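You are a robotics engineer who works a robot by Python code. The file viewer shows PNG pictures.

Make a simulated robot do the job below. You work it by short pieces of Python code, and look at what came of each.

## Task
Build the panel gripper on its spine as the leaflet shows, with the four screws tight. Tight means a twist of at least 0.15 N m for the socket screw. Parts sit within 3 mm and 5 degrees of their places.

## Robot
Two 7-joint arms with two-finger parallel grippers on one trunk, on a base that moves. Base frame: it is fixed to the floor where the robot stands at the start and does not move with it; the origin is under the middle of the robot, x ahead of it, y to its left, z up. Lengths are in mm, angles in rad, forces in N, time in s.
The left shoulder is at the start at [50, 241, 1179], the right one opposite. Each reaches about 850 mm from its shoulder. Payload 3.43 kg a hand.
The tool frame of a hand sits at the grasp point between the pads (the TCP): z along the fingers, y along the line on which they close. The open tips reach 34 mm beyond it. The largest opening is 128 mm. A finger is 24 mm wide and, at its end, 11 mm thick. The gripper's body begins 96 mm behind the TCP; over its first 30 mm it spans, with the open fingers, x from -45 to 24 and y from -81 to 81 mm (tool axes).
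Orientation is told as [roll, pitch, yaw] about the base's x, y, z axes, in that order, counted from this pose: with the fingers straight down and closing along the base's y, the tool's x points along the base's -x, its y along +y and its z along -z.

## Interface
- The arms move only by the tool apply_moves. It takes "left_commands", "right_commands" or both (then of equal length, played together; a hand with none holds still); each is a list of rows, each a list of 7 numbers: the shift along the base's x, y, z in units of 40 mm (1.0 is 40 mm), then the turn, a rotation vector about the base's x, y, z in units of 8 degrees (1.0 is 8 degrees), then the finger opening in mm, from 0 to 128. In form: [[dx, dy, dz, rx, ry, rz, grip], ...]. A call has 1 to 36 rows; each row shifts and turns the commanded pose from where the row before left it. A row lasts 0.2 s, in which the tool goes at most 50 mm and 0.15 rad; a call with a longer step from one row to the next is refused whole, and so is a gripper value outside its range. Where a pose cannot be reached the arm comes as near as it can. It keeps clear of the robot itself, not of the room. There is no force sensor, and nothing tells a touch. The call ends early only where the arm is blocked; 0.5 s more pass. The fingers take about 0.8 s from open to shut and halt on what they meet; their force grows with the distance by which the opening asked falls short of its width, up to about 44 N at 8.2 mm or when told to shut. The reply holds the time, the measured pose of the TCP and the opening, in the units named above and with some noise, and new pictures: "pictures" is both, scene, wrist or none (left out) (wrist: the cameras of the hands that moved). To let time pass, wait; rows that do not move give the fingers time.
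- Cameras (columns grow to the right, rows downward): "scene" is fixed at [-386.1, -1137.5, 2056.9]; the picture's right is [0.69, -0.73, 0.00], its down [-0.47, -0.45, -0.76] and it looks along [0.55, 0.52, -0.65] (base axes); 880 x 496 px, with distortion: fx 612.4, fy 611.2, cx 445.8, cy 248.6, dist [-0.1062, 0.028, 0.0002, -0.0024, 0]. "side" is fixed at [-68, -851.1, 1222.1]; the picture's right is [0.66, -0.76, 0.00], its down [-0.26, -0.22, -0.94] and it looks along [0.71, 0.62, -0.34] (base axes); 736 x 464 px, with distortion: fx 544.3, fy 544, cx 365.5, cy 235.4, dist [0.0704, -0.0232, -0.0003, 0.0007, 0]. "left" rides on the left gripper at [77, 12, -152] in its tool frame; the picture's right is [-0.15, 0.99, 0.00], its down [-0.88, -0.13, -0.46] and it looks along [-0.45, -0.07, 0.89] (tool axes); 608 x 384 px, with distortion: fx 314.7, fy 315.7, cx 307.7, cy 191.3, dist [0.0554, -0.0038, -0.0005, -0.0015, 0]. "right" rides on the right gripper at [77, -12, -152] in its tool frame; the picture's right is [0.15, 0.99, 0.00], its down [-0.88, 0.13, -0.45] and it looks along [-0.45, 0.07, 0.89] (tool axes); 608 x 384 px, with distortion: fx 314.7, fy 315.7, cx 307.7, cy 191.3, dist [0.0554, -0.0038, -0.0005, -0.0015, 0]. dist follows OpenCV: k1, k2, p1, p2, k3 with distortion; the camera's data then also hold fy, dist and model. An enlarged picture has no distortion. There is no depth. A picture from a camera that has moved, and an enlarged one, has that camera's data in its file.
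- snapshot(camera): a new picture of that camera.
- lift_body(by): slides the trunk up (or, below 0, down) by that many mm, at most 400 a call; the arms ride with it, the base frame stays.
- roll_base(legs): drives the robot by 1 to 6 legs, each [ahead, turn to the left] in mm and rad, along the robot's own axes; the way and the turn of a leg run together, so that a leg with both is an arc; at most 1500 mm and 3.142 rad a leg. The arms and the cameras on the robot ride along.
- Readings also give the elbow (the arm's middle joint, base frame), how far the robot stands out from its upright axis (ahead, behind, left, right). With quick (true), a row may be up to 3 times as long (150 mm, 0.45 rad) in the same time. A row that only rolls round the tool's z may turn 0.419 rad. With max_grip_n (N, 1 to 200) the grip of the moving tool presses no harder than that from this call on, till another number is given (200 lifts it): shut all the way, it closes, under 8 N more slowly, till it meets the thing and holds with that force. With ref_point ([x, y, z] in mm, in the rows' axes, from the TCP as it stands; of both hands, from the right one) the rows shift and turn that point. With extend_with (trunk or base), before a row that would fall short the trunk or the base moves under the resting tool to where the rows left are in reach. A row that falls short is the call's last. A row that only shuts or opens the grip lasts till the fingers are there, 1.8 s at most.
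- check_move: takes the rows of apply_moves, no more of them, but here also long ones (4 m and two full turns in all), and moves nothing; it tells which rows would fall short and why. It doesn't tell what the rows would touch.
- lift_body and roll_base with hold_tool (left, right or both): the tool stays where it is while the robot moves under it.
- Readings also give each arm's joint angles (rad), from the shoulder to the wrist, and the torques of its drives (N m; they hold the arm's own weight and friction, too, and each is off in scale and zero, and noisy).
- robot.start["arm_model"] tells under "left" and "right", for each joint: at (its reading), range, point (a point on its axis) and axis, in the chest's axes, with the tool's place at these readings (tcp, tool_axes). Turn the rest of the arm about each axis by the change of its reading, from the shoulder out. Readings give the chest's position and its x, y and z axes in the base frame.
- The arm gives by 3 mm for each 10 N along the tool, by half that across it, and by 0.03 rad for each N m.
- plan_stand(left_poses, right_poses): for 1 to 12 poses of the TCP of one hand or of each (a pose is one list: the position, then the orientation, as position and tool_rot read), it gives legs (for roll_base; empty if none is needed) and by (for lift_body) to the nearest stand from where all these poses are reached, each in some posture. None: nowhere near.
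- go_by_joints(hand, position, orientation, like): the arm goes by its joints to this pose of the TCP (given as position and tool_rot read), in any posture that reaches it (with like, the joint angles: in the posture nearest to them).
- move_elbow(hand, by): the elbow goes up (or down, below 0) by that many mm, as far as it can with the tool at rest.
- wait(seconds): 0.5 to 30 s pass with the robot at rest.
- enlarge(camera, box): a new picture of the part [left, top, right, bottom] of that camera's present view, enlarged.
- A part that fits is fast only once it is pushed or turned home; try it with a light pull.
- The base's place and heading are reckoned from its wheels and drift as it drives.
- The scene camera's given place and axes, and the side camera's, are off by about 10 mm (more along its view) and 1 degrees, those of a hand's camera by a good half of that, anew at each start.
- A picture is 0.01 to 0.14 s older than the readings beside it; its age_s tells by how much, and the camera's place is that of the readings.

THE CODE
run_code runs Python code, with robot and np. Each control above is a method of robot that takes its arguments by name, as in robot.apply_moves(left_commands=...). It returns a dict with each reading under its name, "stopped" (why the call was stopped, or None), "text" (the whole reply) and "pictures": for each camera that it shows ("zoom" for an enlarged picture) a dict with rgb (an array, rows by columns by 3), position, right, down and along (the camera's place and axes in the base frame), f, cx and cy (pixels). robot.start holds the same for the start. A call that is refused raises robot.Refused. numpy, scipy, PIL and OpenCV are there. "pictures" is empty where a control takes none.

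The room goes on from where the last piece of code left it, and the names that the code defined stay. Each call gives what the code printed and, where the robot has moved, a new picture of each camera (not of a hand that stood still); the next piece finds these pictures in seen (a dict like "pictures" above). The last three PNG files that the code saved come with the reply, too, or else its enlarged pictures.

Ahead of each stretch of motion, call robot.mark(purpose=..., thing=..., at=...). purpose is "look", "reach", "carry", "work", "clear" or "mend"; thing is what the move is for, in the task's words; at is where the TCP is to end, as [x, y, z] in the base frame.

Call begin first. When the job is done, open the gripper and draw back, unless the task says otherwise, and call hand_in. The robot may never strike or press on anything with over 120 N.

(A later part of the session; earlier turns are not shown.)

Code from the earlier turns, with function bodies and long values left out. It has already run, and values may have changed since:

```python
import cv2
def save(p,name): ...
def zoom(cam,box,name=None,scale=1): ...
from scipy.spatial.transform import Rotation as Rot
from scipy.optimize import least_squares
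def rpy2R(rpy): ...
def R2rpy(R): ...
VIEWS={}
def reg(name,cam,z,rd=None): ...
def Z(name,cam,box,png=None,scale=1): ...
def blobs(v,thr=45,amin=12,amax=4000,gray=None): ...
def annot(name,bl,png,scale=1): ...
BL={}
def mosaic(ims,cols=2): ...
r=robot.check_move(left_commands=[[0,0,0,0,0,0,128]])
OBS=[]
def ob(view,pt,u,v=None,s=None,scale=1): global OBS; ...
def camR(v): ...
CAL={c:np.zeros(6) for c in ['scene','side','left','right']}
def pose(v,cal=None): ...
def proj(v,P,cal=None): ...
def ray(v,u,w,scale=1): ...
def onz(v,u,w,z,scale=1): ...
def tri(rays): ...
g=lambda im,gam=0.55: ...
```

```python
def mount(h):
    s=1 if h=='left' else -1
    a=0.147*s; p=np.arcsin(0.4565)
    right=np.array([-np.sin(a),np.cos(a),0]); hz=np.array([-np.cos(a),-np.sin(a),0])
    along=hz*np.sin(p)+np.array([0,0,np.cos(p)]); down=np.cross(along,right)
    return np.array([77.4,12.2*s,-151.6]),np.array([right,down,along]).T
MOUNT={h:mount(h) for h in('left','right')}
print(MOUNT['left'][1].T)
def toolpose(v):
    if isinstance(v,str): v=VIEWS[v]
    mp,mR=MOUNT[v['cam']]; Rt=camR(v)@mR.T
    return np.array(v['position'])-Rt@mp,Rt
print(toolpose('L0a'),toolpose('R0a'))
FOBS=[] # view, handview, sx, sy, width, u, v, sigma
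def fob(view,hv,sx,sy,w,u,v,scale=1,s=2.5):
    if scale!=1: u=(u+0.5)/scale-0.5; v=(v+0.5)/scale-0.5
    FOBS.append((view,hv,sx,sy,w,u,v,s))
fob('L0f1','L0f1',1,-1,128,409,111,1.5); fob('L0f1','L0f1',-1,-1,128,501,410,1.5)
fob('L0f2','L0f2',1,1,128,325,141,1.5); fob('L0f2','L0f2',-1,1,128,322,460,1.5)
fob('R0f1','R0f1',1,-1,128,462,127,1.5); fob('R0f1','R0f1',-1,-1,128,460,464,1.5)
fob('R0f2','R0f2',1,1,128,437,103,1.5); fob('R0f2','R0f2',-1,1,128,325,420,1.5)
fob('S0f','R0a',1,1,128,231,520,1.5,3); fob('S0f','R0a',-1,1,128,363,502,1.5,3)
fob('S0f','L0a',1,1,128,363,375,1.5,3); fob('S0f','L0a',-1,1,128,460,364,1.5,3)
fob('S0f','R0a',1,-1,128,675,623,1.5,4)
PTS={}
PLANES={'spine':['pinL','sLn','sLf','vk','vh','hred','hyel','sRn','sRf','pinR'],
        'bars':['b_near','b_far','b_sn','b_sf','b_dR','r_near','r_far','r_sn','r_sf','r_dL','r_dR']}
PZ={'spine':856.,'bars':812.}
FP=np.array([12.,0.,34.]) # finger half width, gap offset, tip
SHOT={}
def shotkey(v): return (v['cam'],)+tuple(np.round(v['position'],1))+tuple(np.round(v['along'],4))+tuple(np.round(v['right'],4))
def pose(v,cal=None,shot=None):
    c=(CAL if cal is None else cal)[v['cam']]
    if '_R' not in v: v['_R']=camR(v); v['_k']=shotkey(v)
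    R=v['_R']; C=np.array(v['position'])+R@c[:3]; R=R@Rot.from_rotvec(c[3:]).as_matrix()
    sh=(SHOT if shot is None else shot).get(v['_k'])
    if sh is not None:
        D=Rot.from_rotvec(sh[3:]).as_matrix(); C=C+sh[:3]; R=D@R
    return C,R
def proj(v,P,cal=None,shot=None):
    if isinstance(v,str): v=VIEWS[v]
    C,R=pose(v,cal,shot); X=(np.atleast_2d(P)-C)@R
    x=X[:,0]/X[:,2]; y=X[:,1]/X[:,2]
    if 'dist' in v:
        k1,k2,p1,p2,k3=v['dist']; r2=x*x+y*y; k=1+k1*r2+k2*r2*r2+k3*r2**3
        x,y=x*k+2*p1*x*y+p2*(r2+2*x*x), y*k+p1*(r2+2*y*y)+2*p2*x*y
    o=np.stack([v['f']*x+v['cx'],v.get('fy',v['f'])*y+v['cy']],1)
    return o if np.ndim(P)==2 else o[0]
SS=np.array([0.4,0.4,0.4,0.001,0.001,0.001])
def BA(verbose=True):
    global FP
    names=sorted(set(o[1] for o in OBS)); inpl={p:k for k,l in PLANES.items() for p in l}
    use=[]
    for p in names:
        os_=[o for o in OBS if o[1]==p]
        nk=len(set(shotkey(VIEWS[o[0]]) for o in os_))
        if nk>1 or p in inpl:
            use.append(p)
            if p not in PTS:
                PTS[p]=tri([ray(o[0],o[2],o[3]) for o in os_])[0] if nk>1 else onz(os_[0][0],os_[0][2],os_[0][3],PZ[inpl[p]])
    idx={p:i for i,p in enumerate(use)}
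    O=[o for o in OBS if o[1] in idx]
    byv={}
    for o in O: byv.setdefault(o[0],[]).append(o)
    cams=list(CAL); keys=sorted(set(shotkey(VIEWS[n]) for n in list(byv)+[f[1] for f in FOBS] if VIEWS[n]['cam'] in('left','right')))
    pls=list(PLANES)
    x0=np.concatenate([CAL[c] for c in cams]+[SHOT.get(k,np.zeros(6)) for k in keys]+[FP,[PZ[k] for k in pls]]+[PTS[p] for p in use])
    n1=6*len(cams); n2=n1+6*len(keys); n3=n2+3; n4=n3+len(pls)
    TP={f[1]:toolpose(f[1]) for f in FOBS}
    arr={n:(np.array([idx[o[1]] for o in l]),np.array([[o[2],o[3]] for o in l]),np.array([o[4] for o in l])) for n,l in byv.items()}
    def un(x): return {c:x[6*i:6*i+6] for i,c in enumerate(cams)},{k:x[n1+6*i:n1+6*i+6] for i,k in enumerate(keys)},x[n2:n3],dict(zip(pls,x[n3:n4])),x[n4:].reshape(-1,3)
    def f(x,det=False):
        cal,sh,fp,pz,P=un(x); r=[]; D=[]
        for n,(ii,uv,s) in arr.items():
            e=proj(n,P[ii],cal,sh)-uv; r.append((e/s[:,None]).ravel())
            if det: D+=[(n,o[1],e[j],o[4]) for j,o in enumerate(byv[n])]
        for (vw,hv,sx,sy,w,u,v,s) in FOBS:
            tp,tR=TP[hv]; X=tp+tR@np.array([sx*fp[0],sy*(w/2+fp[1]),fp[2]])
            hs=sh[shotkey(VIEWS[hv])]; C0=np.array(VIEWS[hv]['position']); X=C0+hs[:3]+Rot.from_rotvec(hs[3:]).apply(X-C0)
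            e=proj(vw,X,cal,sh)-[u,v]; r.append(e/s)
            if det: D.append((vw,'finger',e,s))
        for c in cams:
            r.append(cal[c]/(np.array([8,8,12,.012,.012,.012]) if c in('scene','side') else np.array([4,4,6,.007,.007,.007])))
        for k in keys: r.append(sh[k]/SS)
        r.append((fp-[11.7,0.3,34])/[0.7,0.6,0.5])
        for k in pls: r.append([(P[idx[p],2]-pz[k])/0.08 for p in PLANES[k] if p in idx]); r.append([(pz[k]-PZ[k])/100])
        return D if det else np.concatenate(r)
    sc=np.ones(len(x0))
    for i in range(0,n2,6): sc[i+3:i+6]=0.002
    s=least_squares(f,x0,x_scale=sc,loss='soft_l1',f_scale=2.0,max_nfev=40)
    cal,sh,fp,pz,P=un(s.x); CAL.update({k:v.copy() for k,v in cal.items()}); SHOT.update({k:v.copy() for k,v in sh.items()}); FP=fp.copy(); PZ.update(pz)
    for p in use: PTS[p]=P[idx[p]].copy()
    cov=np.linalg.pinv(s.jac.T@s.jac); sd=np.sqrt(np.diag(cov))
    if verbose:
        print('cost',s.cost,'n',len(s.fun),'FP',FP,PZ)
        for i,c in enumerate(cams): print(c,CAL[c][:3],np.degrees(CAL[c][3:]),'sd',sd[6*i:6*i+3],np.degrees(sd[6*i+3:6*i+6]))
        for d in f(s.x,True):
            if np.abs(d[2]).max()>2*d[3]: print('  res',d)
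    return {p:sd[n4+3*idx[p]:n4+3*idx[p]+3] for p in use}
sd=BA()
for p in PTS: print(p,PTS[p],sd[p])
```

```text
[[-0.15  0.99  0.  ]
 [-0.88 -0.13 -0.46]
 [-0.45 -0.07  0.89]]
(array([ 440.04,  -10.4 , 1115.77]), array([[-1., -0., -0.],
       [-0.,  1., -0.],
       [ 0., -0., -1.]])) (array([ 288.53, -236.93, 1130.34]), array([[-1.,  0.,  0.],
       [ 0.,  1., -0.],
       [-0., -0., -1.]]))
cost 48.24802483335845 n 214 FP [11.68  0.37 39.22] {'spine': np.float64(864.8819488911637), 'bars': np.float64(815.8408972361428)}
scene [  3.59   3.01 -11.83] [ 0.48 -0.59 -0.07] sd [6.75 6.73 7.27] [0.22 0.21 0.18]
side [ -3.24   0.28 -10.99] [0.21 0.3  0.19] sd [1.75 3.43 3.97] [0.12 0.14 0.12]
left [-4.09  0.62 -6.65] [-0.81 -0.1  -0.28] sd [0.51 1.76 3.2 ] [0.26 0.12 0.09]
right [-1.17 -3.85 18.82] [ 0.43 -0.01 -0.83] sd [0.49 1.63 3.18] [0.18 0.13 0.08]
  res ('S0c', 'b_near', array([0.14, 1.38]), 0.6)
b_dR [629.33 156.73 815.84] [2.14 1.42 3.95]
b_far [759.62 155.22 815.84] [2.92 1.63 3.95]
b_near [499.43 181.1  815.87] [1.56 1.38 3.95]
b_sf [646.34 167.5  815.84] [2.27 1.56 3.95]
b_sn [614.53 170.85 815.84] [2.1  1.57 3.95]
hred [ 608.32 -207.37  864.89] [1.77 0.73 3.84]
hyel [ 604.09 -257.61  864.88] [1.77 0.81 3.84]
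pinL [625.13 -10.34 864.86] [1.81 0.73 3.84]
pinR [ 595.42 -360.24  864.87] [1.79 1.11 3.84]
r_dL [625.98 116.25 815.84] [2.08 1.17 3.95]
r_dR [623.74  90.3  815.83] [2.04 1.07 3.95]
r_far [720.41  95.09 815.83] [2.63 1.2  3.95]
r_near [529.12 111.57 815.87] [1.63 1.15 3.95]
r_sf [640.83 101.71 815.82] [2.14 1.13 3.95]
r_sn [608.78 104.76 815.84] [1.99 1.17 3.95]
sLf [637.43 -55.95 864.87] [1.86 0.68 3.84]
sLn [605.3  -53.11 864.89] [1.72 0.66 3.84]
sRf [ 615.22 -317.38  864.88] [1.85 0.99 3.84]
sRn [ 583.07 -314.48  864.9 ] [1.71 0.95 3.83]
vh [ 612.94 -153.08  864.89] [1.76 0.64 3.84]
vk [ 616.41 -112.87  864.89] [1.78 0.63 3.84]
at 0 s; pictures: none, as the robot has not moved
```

```python
def rob(e,k=2.5): # huber-like on normalised residuals
    return e*np.sqrt(2/(1+np.sqrt(1+(e/k)**2)))
def BA(verbose=True):
    global FP
    names=sorted(set(o[1] for o in OBS)); inpl={p:k for k,l in PLANES.items() for p in l}
    use=[]
    for p in names:
        os_=[o for o in OBS if o[1]==p]
        nk=len(set(shotkey(VIEWS[o[0]]) for o in os_))
        if nk>1 or p in inpl:
            use.append(p)
            if p not in PTS:
                PTS[p]=tri([ray(o[0],o[2],o[3]) for o in os_])[0] if nk>1 else onz(os_[0][0],os_[0][2],os_[0][3],PZ[inpl[p]])
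    idx={p:i for i,p in enumerate(use)}
    O=[o for o in OBS if o[1] in idx]
    byv={}
    for o in O: byv.setdefault(o[0],[]).append(o)
    cams=list(CAL); keys=sorted(set(shotkey(VIEWS[n]) for n in list(byv)+[f[1] for f in FOBS] if VIEWS[n]['cam'] in('left','right')))
    pls=list(PLANES)
    x0=np.concatenate([CAL[c] for c in cams]+[SHOT.get(k,np.zeros(6)) for k in keys]+[FP,[PZ[k] for k in pls]]+[PTS[p] for p in use])
    n1=6*len(cams); n2=n1+6*len(keys); n3=n2+3; n4=n3+len(pls)
    TP={f[1]:toolpose(f[1]) for f in FOBS}; KY={f[1]:shotkey(VIEWS[f[1]]) for f in FOBS}
    arr={n:(np.array([idx[o[1]] for o in l]),np.array([[o[2],o[3]] for o in l]),np.array([o[4] for o in l])) for n,l in byv.items()}
    def un(x): return {c:x[6*i:6*i+6] for i,c in enumerate(cams)},{k:x[n1+6*i:n1+6*i+6] for i,k in enumerate(keys)},x[n2:n3],dict(zip(pls,x[n3:n4])),x[n4:].reshape(-1,3)
    def f(x,det=False):
        cal,sh,fp,pz,P=un(x); r=[]; D=[]
        for n,(ii,uv,s) in arr.items():
            e=proj(n,P[ii],cal,sh)-uv; r.append(rob((e/s[:,None]).ravel()))
            if det: D+=[(n,o[1],e[j],o[4]) for j,o in enumerate(byv[n])]
        for (vw,hv,sx,sy,w,u,v,s) in FOBS:
            tp,tR=TP[hv]; X=tp+tR@np.array([sx*fp[0],sy*(w/2+fp[1]),fp[2]])
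            hs=sh[KY[hv]]; C0=np.array(VIEWS[hv]['position']); X=C0+hs[:3]+Rot.from_rotvec(hs[3:]).apply(X-C0)
            e=proj(vw,X,cal,sh)-[u,v]; r.append(rob(e/s))
            if det: D.append((vw,'finger',e,s))
        for c in cams:
            r.append(cal[c]/(np.array([8,8,20,.012,.012,.012]) if c in('scene','side') else np.array([4,4,12,.008,.008,.008])))
        for k in keys: r.append(sh[k]/SS)
        r.append((fp-[11.7,0.3,34])/[0.7,0.6,0.6])
        for k in pls: r.append([(P[idx[p],2]-pz[k])/0.08 for p in PLANES[k] if p in idx]); r.append([(pz[k]-PZ[k])/100])
        return D if det else np.concatenate(r)
    sc=np.ones(len(x0))
    for i in range(0,n2,6): sc[i+3:i+6]=0.002
    s=least_squares(f,x0,x_scale=sc,max_nfev=25,ftol=1e-5)
    cal,sh,fp,pz,P=un(s.x); CAL.update({k:v.copy() for k,v in cal.items()}); SHOT.update({k:v.copy() for k,v in sh.items()}); FP=fp.copy(); PZ.update({k:float(v) for k,v in pz.items()})
    for p in use: PTS[p]=P[idx[p]].copy()
    cov=np.linalg.pinv(s.jac.T@s.jac); sd=np.sqrt(np.diag(cov))
    if verbose:
        print('cost',round(s.cost,1),'n',len(s.fun),'FP',FP,PZ)
        for i,c in enumerate(cams): print(c,CAL[c][:3],np.degrees(CAL[c][3:]),'sd',sd[6*i:6*i+3],np.degrees(sd[6*i+3:6*i+6]))
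        for d in f(s.x,True):
            if np.abs(d[2]).max()>2.5*d[3]: print('  res',d)
    return {p:sd[n4+3*idx[p]:n4+3*idx[p]+3] for p in use}
sd=BA()
for p in PTS: print(p,PTS[p],sd[p])
D=lambda a,b: round(float(np.linalg.norm(PTS[a]-PTS[b])),2)
print(D('pinL','pinR'),D('sLn','sLf'),D('sRn','sRf'),D('b_near','b_far'),D('r_near','r_far'),D('r_dL','r_dR'),D('r_sn','r_sf'),D('vk','vh'),D('sLn','sRn'))
```

```text
cost 10.4 n 214 FP [11.75  0.75 34.03] {'spine': 875.7973816184339, 'bars': 827.8921968191981}
scene [-1.32 -0.1  -2.08] [ 0.6  -0.52 -0.08] sd [6.56 6.54 7.16] [0.21 0.21 0.17]
side [-3.52 -3.02 -1.  ] [0.56 0.13 0.04] sd [1.62 1.26 3.46] [0.09 0.12 0.09]
left [ -3.33   3.28 -12.53] [-0.75 -0.31 -0.23] sd [0.5  0.9  1.21] [0.22 0.12 0.08]
right [-1.46 -1.72 13.05] [ 0.32  0.08 -0.83] sd [0.47 0.63 1.18] [0.16 0.12 0.08]
b_dR [625.82 152.95 827.89] [1.88 1.36 1.56]
b_far [756.01 154.55 827.89] [2.58 1.58 1.56]
b_near [497.73 177.22 827.9 ] [1.31 1.3  1.55]
b_sf [642.96 164.74 827.89] [2.01 1.53 1.56]
b_sn [611.25 167.48 827.89] [1.85 1.51 1.56]
hred [ 604.99 -206.86  875.81] [1.56 0.66 1.34]
hyel [ 600.72 -256.61  875.79] [1.57 0.74 1.34]
pinL [621.89 -11.65 875.8 ] [1.58 0.7  1.34]
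pinR [ 591.96 -358.14  875.8 ] [1.59 1.01 1.34]
r_dL [622.45 113.3  827.9 ] [1.81 1.12 1.56]
r_dR [620.24  87.57 827.89] [1.78 1.03 1.56]
r_far [715.75  92.32 827.89] [2.32 1.15 1.56]
r_near [526.98 108.45 827.89] [1.39 1.08 1.55]
r_sf [637.18  99.02 827.89] [1.87 1.09 1.56]
r_sn [605.48 101.8  827.89] [1.74 1.12 1.56]
sLf [634.05 -56.86 875.79] [1.63 0.64 1.34]
sLn [602.25 -54.06 875.8 ] [1.5  0.62 1.34]
sRf [ 611.69 -315.74  875.79] [1.65 0.9  1.34]
sRn [ 579.86 -312.92  875.8 ] [1.51 0.86 1.34]
vh [ 609.7  -153.03  875.79] [1.55 0.59 1.34]
vk [ 613.16 -113.23  875.8 ] [1.56 0.59 1.34]
347.78 31.93 31.96 259.28 189.45 25.83 31.82 39.96 259.83
at 0 s; pictures: none, as the robot has not moved
```

```python
v=Z('S0t1','side',[390,335,550,440],'a.png',2)
v=Z('S0t2','side',[415,285,535,372],'b.png',2)
v=Z('S0t3','side',[470,238,640,352],'c.png',2)
```

```text
at 0 s; pictures: a.png, b.png, c.png
```

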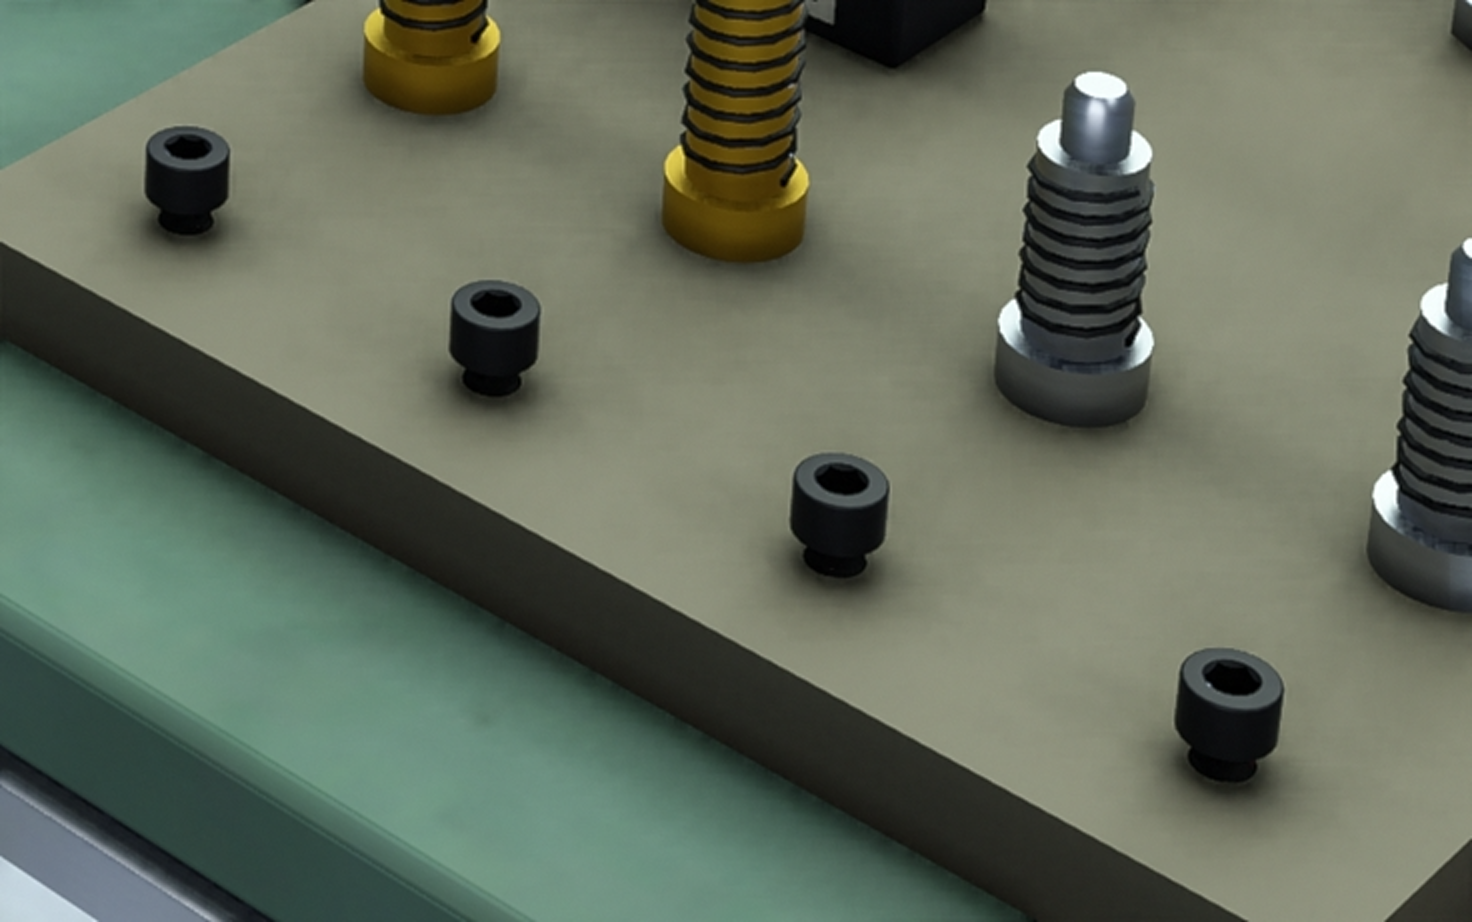

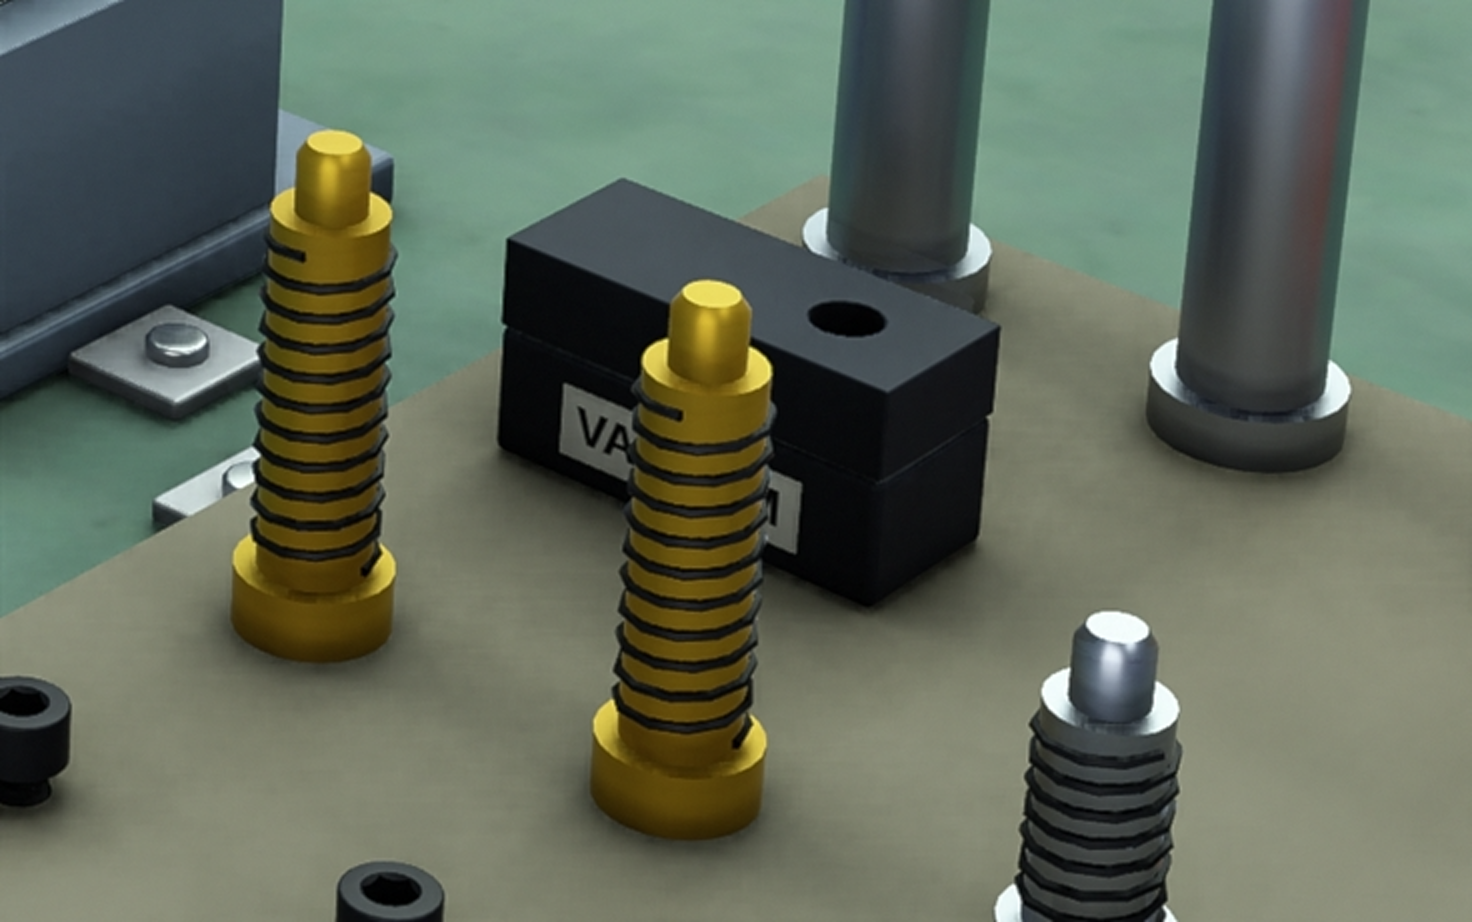

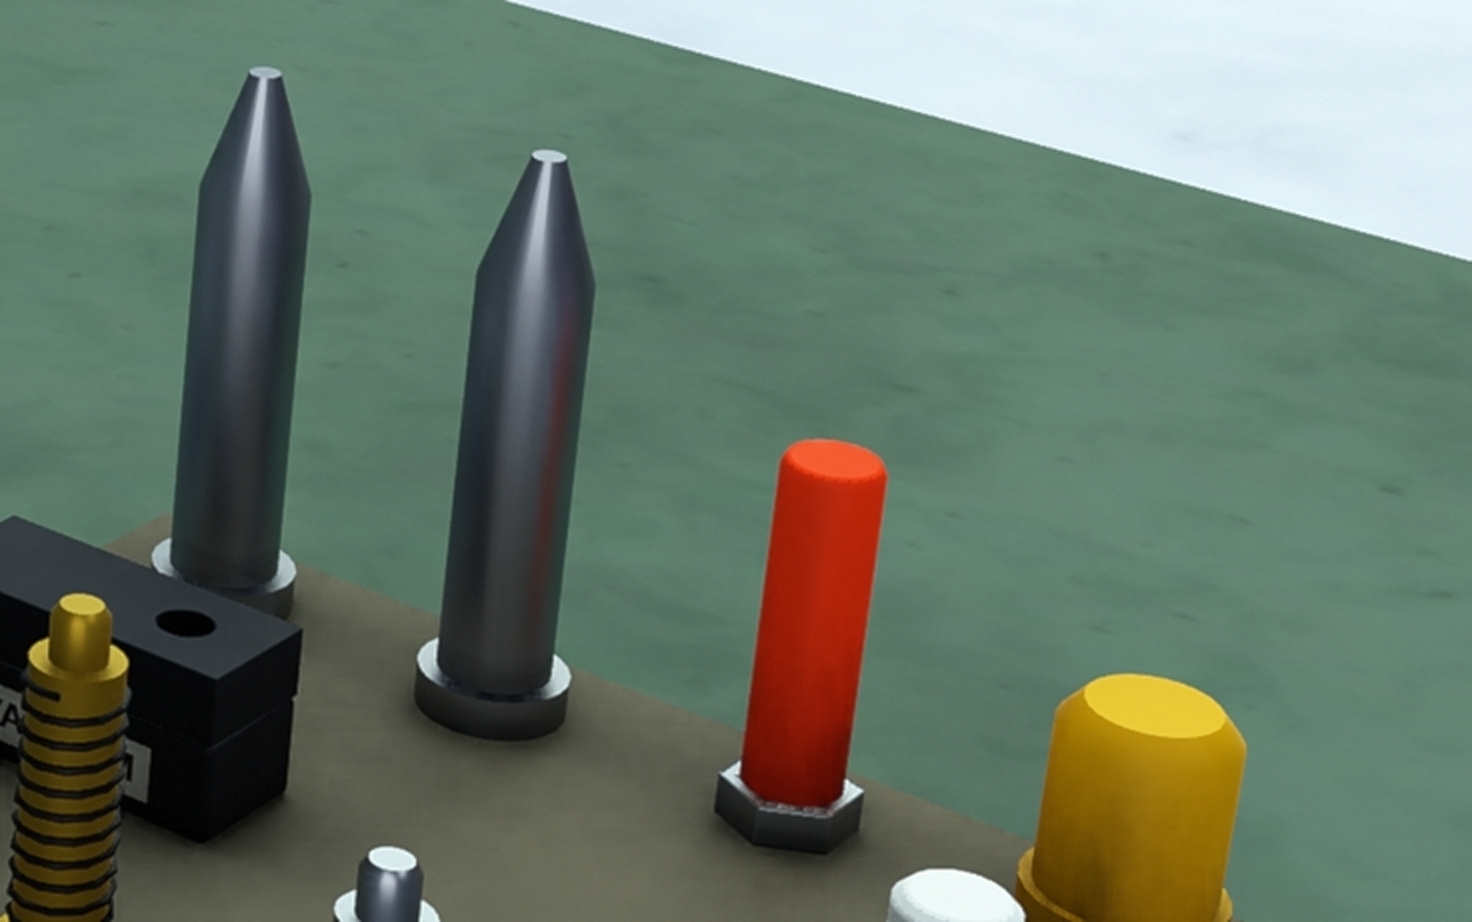

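```python
v=Z('C0t1','scene',[470,335,580,402],'a.png',1.7)
v=Z('C0t2','scene',[485,300,585,362],'b.png',1.7)
v=Z('C0t3','scene',[505,275,625,368],'c.png',1.7)
```

```text
at 0 s; pictures: a.png, b.png, c.png
```

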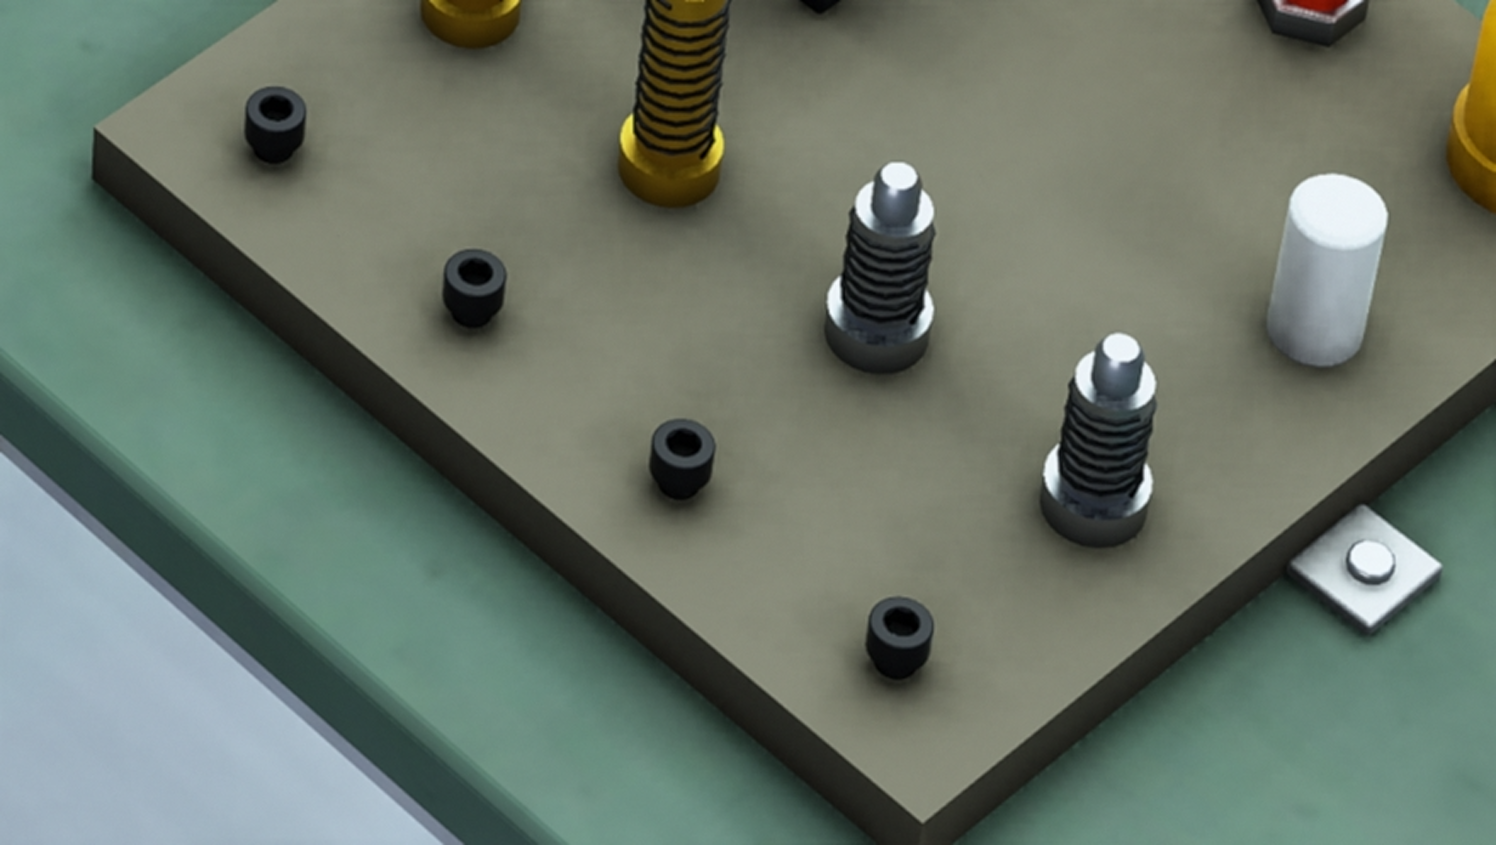

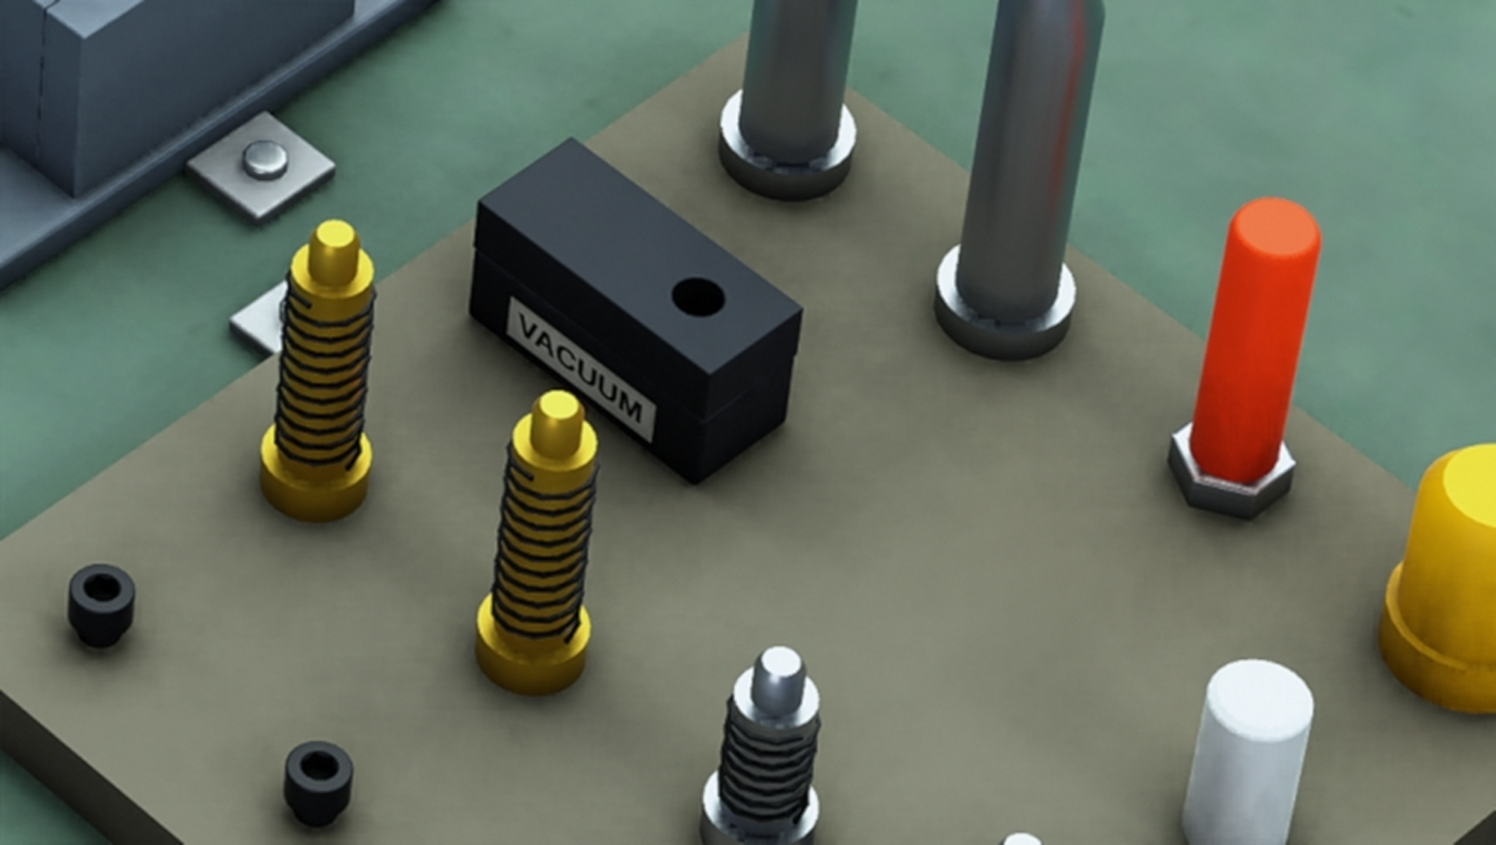

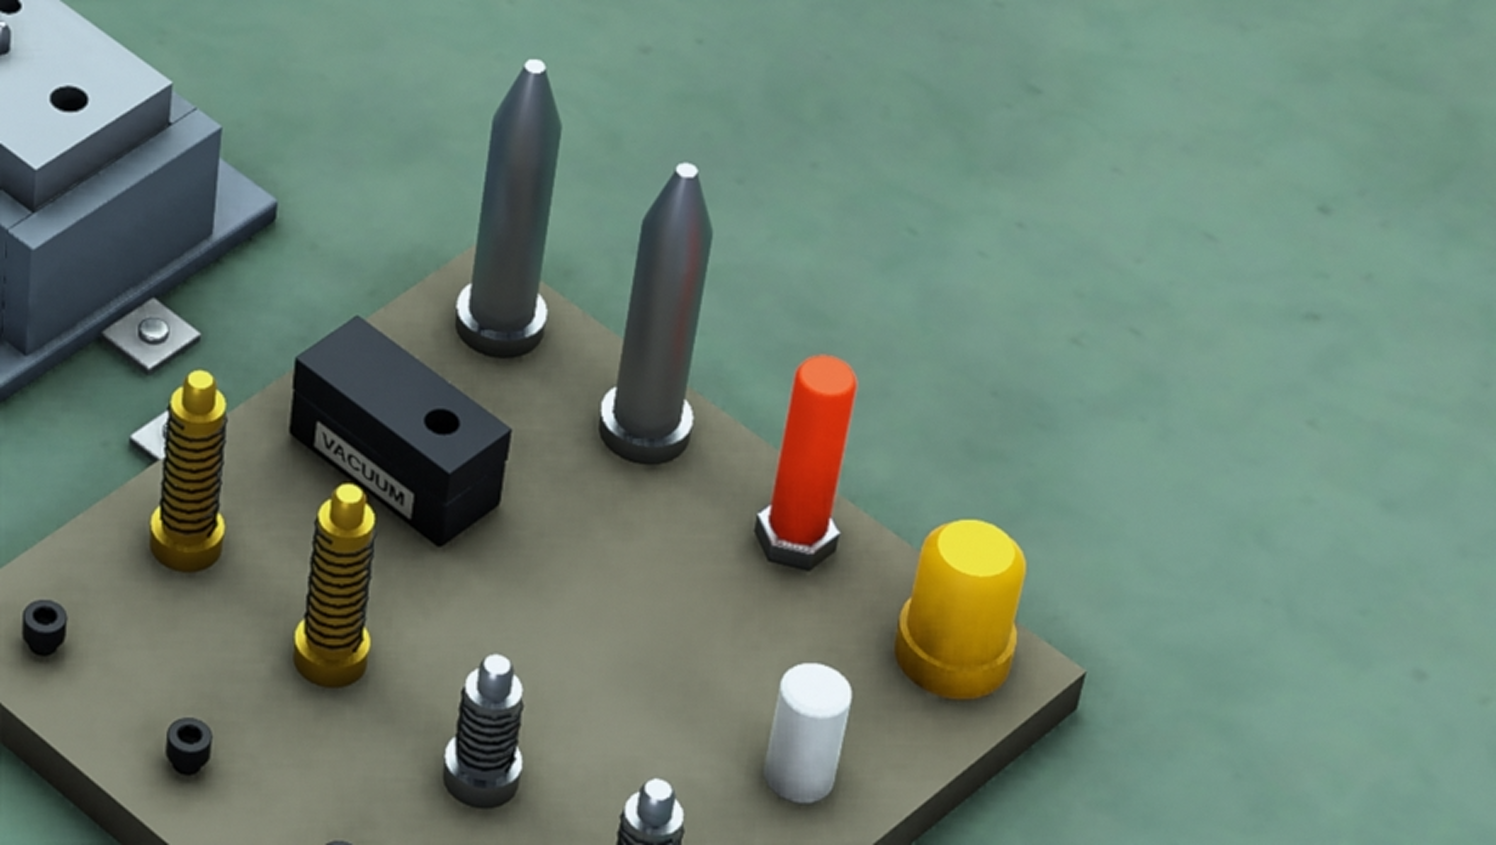

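```python
def obs(view,scale,d,s=0.7):
    for p,(u,v) in d.items(): ob(view,p,u,v,s,scale)
obs('S0t1',2,{'scr1':(188,146.5),'scr2':(496,303),'scr3':(841,479),'scr4':(1232,678),'sv1':(1101,85)})
obs('S0t2',2,{'br1':(334.5,142),'br2':(712,295),'sv1':(1117,627),'vhole':(847,319),'vA':(623,177),'vB':(506,239),'vC':(888,392),'vD':(1001,326)})
obs('S0t3',2,{'pin1':(265,73),'pin2':(549,156),'red':(834,459),'yel':(1156,705)})
obs('C0t1',1.7,{'scr1':(275.5,107),'scr2':(475,270.5),'scr3':(683,442),'scr4':(901,621),'sv1':(899,176),'sv2':(1121,348),'wht':(1338,209),'trayNR':(924,822),'trayNL':(94,128)})
obs('C0t2',1.7,{'br1':(335,234),'br2':(559,405),'vhole':(698,297),'vA':(572,137),'vB':(478,201),'vC':(710,374),'vD':(803,308),'red':(1276,227)})
obs('C0t3',1.7,{'pin1':(535,66),'pin2':(687,170),'yel':(976.5,547),'trayFR':(1086,673)})
obs('R0c',2,{'scr4':(66,130),'scr3':(239,168),'scr2':(409,204),'sv1':(182,357),'sv2':(8,321)},1.0)
obs('L0d',2,{'scr1':(36,137),'vhole':(62,453),'pin1':(77,712),'vA':(187,474),'vB':(161,420),'vC':(12,426),'vD':(42,481),'trayNL':(107,60)},1.0)
v=Z('S0t4','side',[515,315,645,455],'a.png',2)
v=Z('S0c1','side',[385,205,455,255]); v=Z('S0c2','side',[170,185,270,225])
v=Z('C0c1','scene',[480,200,540,248]); v=Z('C0c2','scene',[330,160,410,205])
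save(mosaic([VIEWS[n]['rgb'] for n in ['S0c1','S0c2','C0c1','C0c2']]),'b.png')
v=Z('L0e','left',[480,110,608,220],'c.png',2)
```

```text
at 0 s; pictures: a.png, b.png, c.png
```

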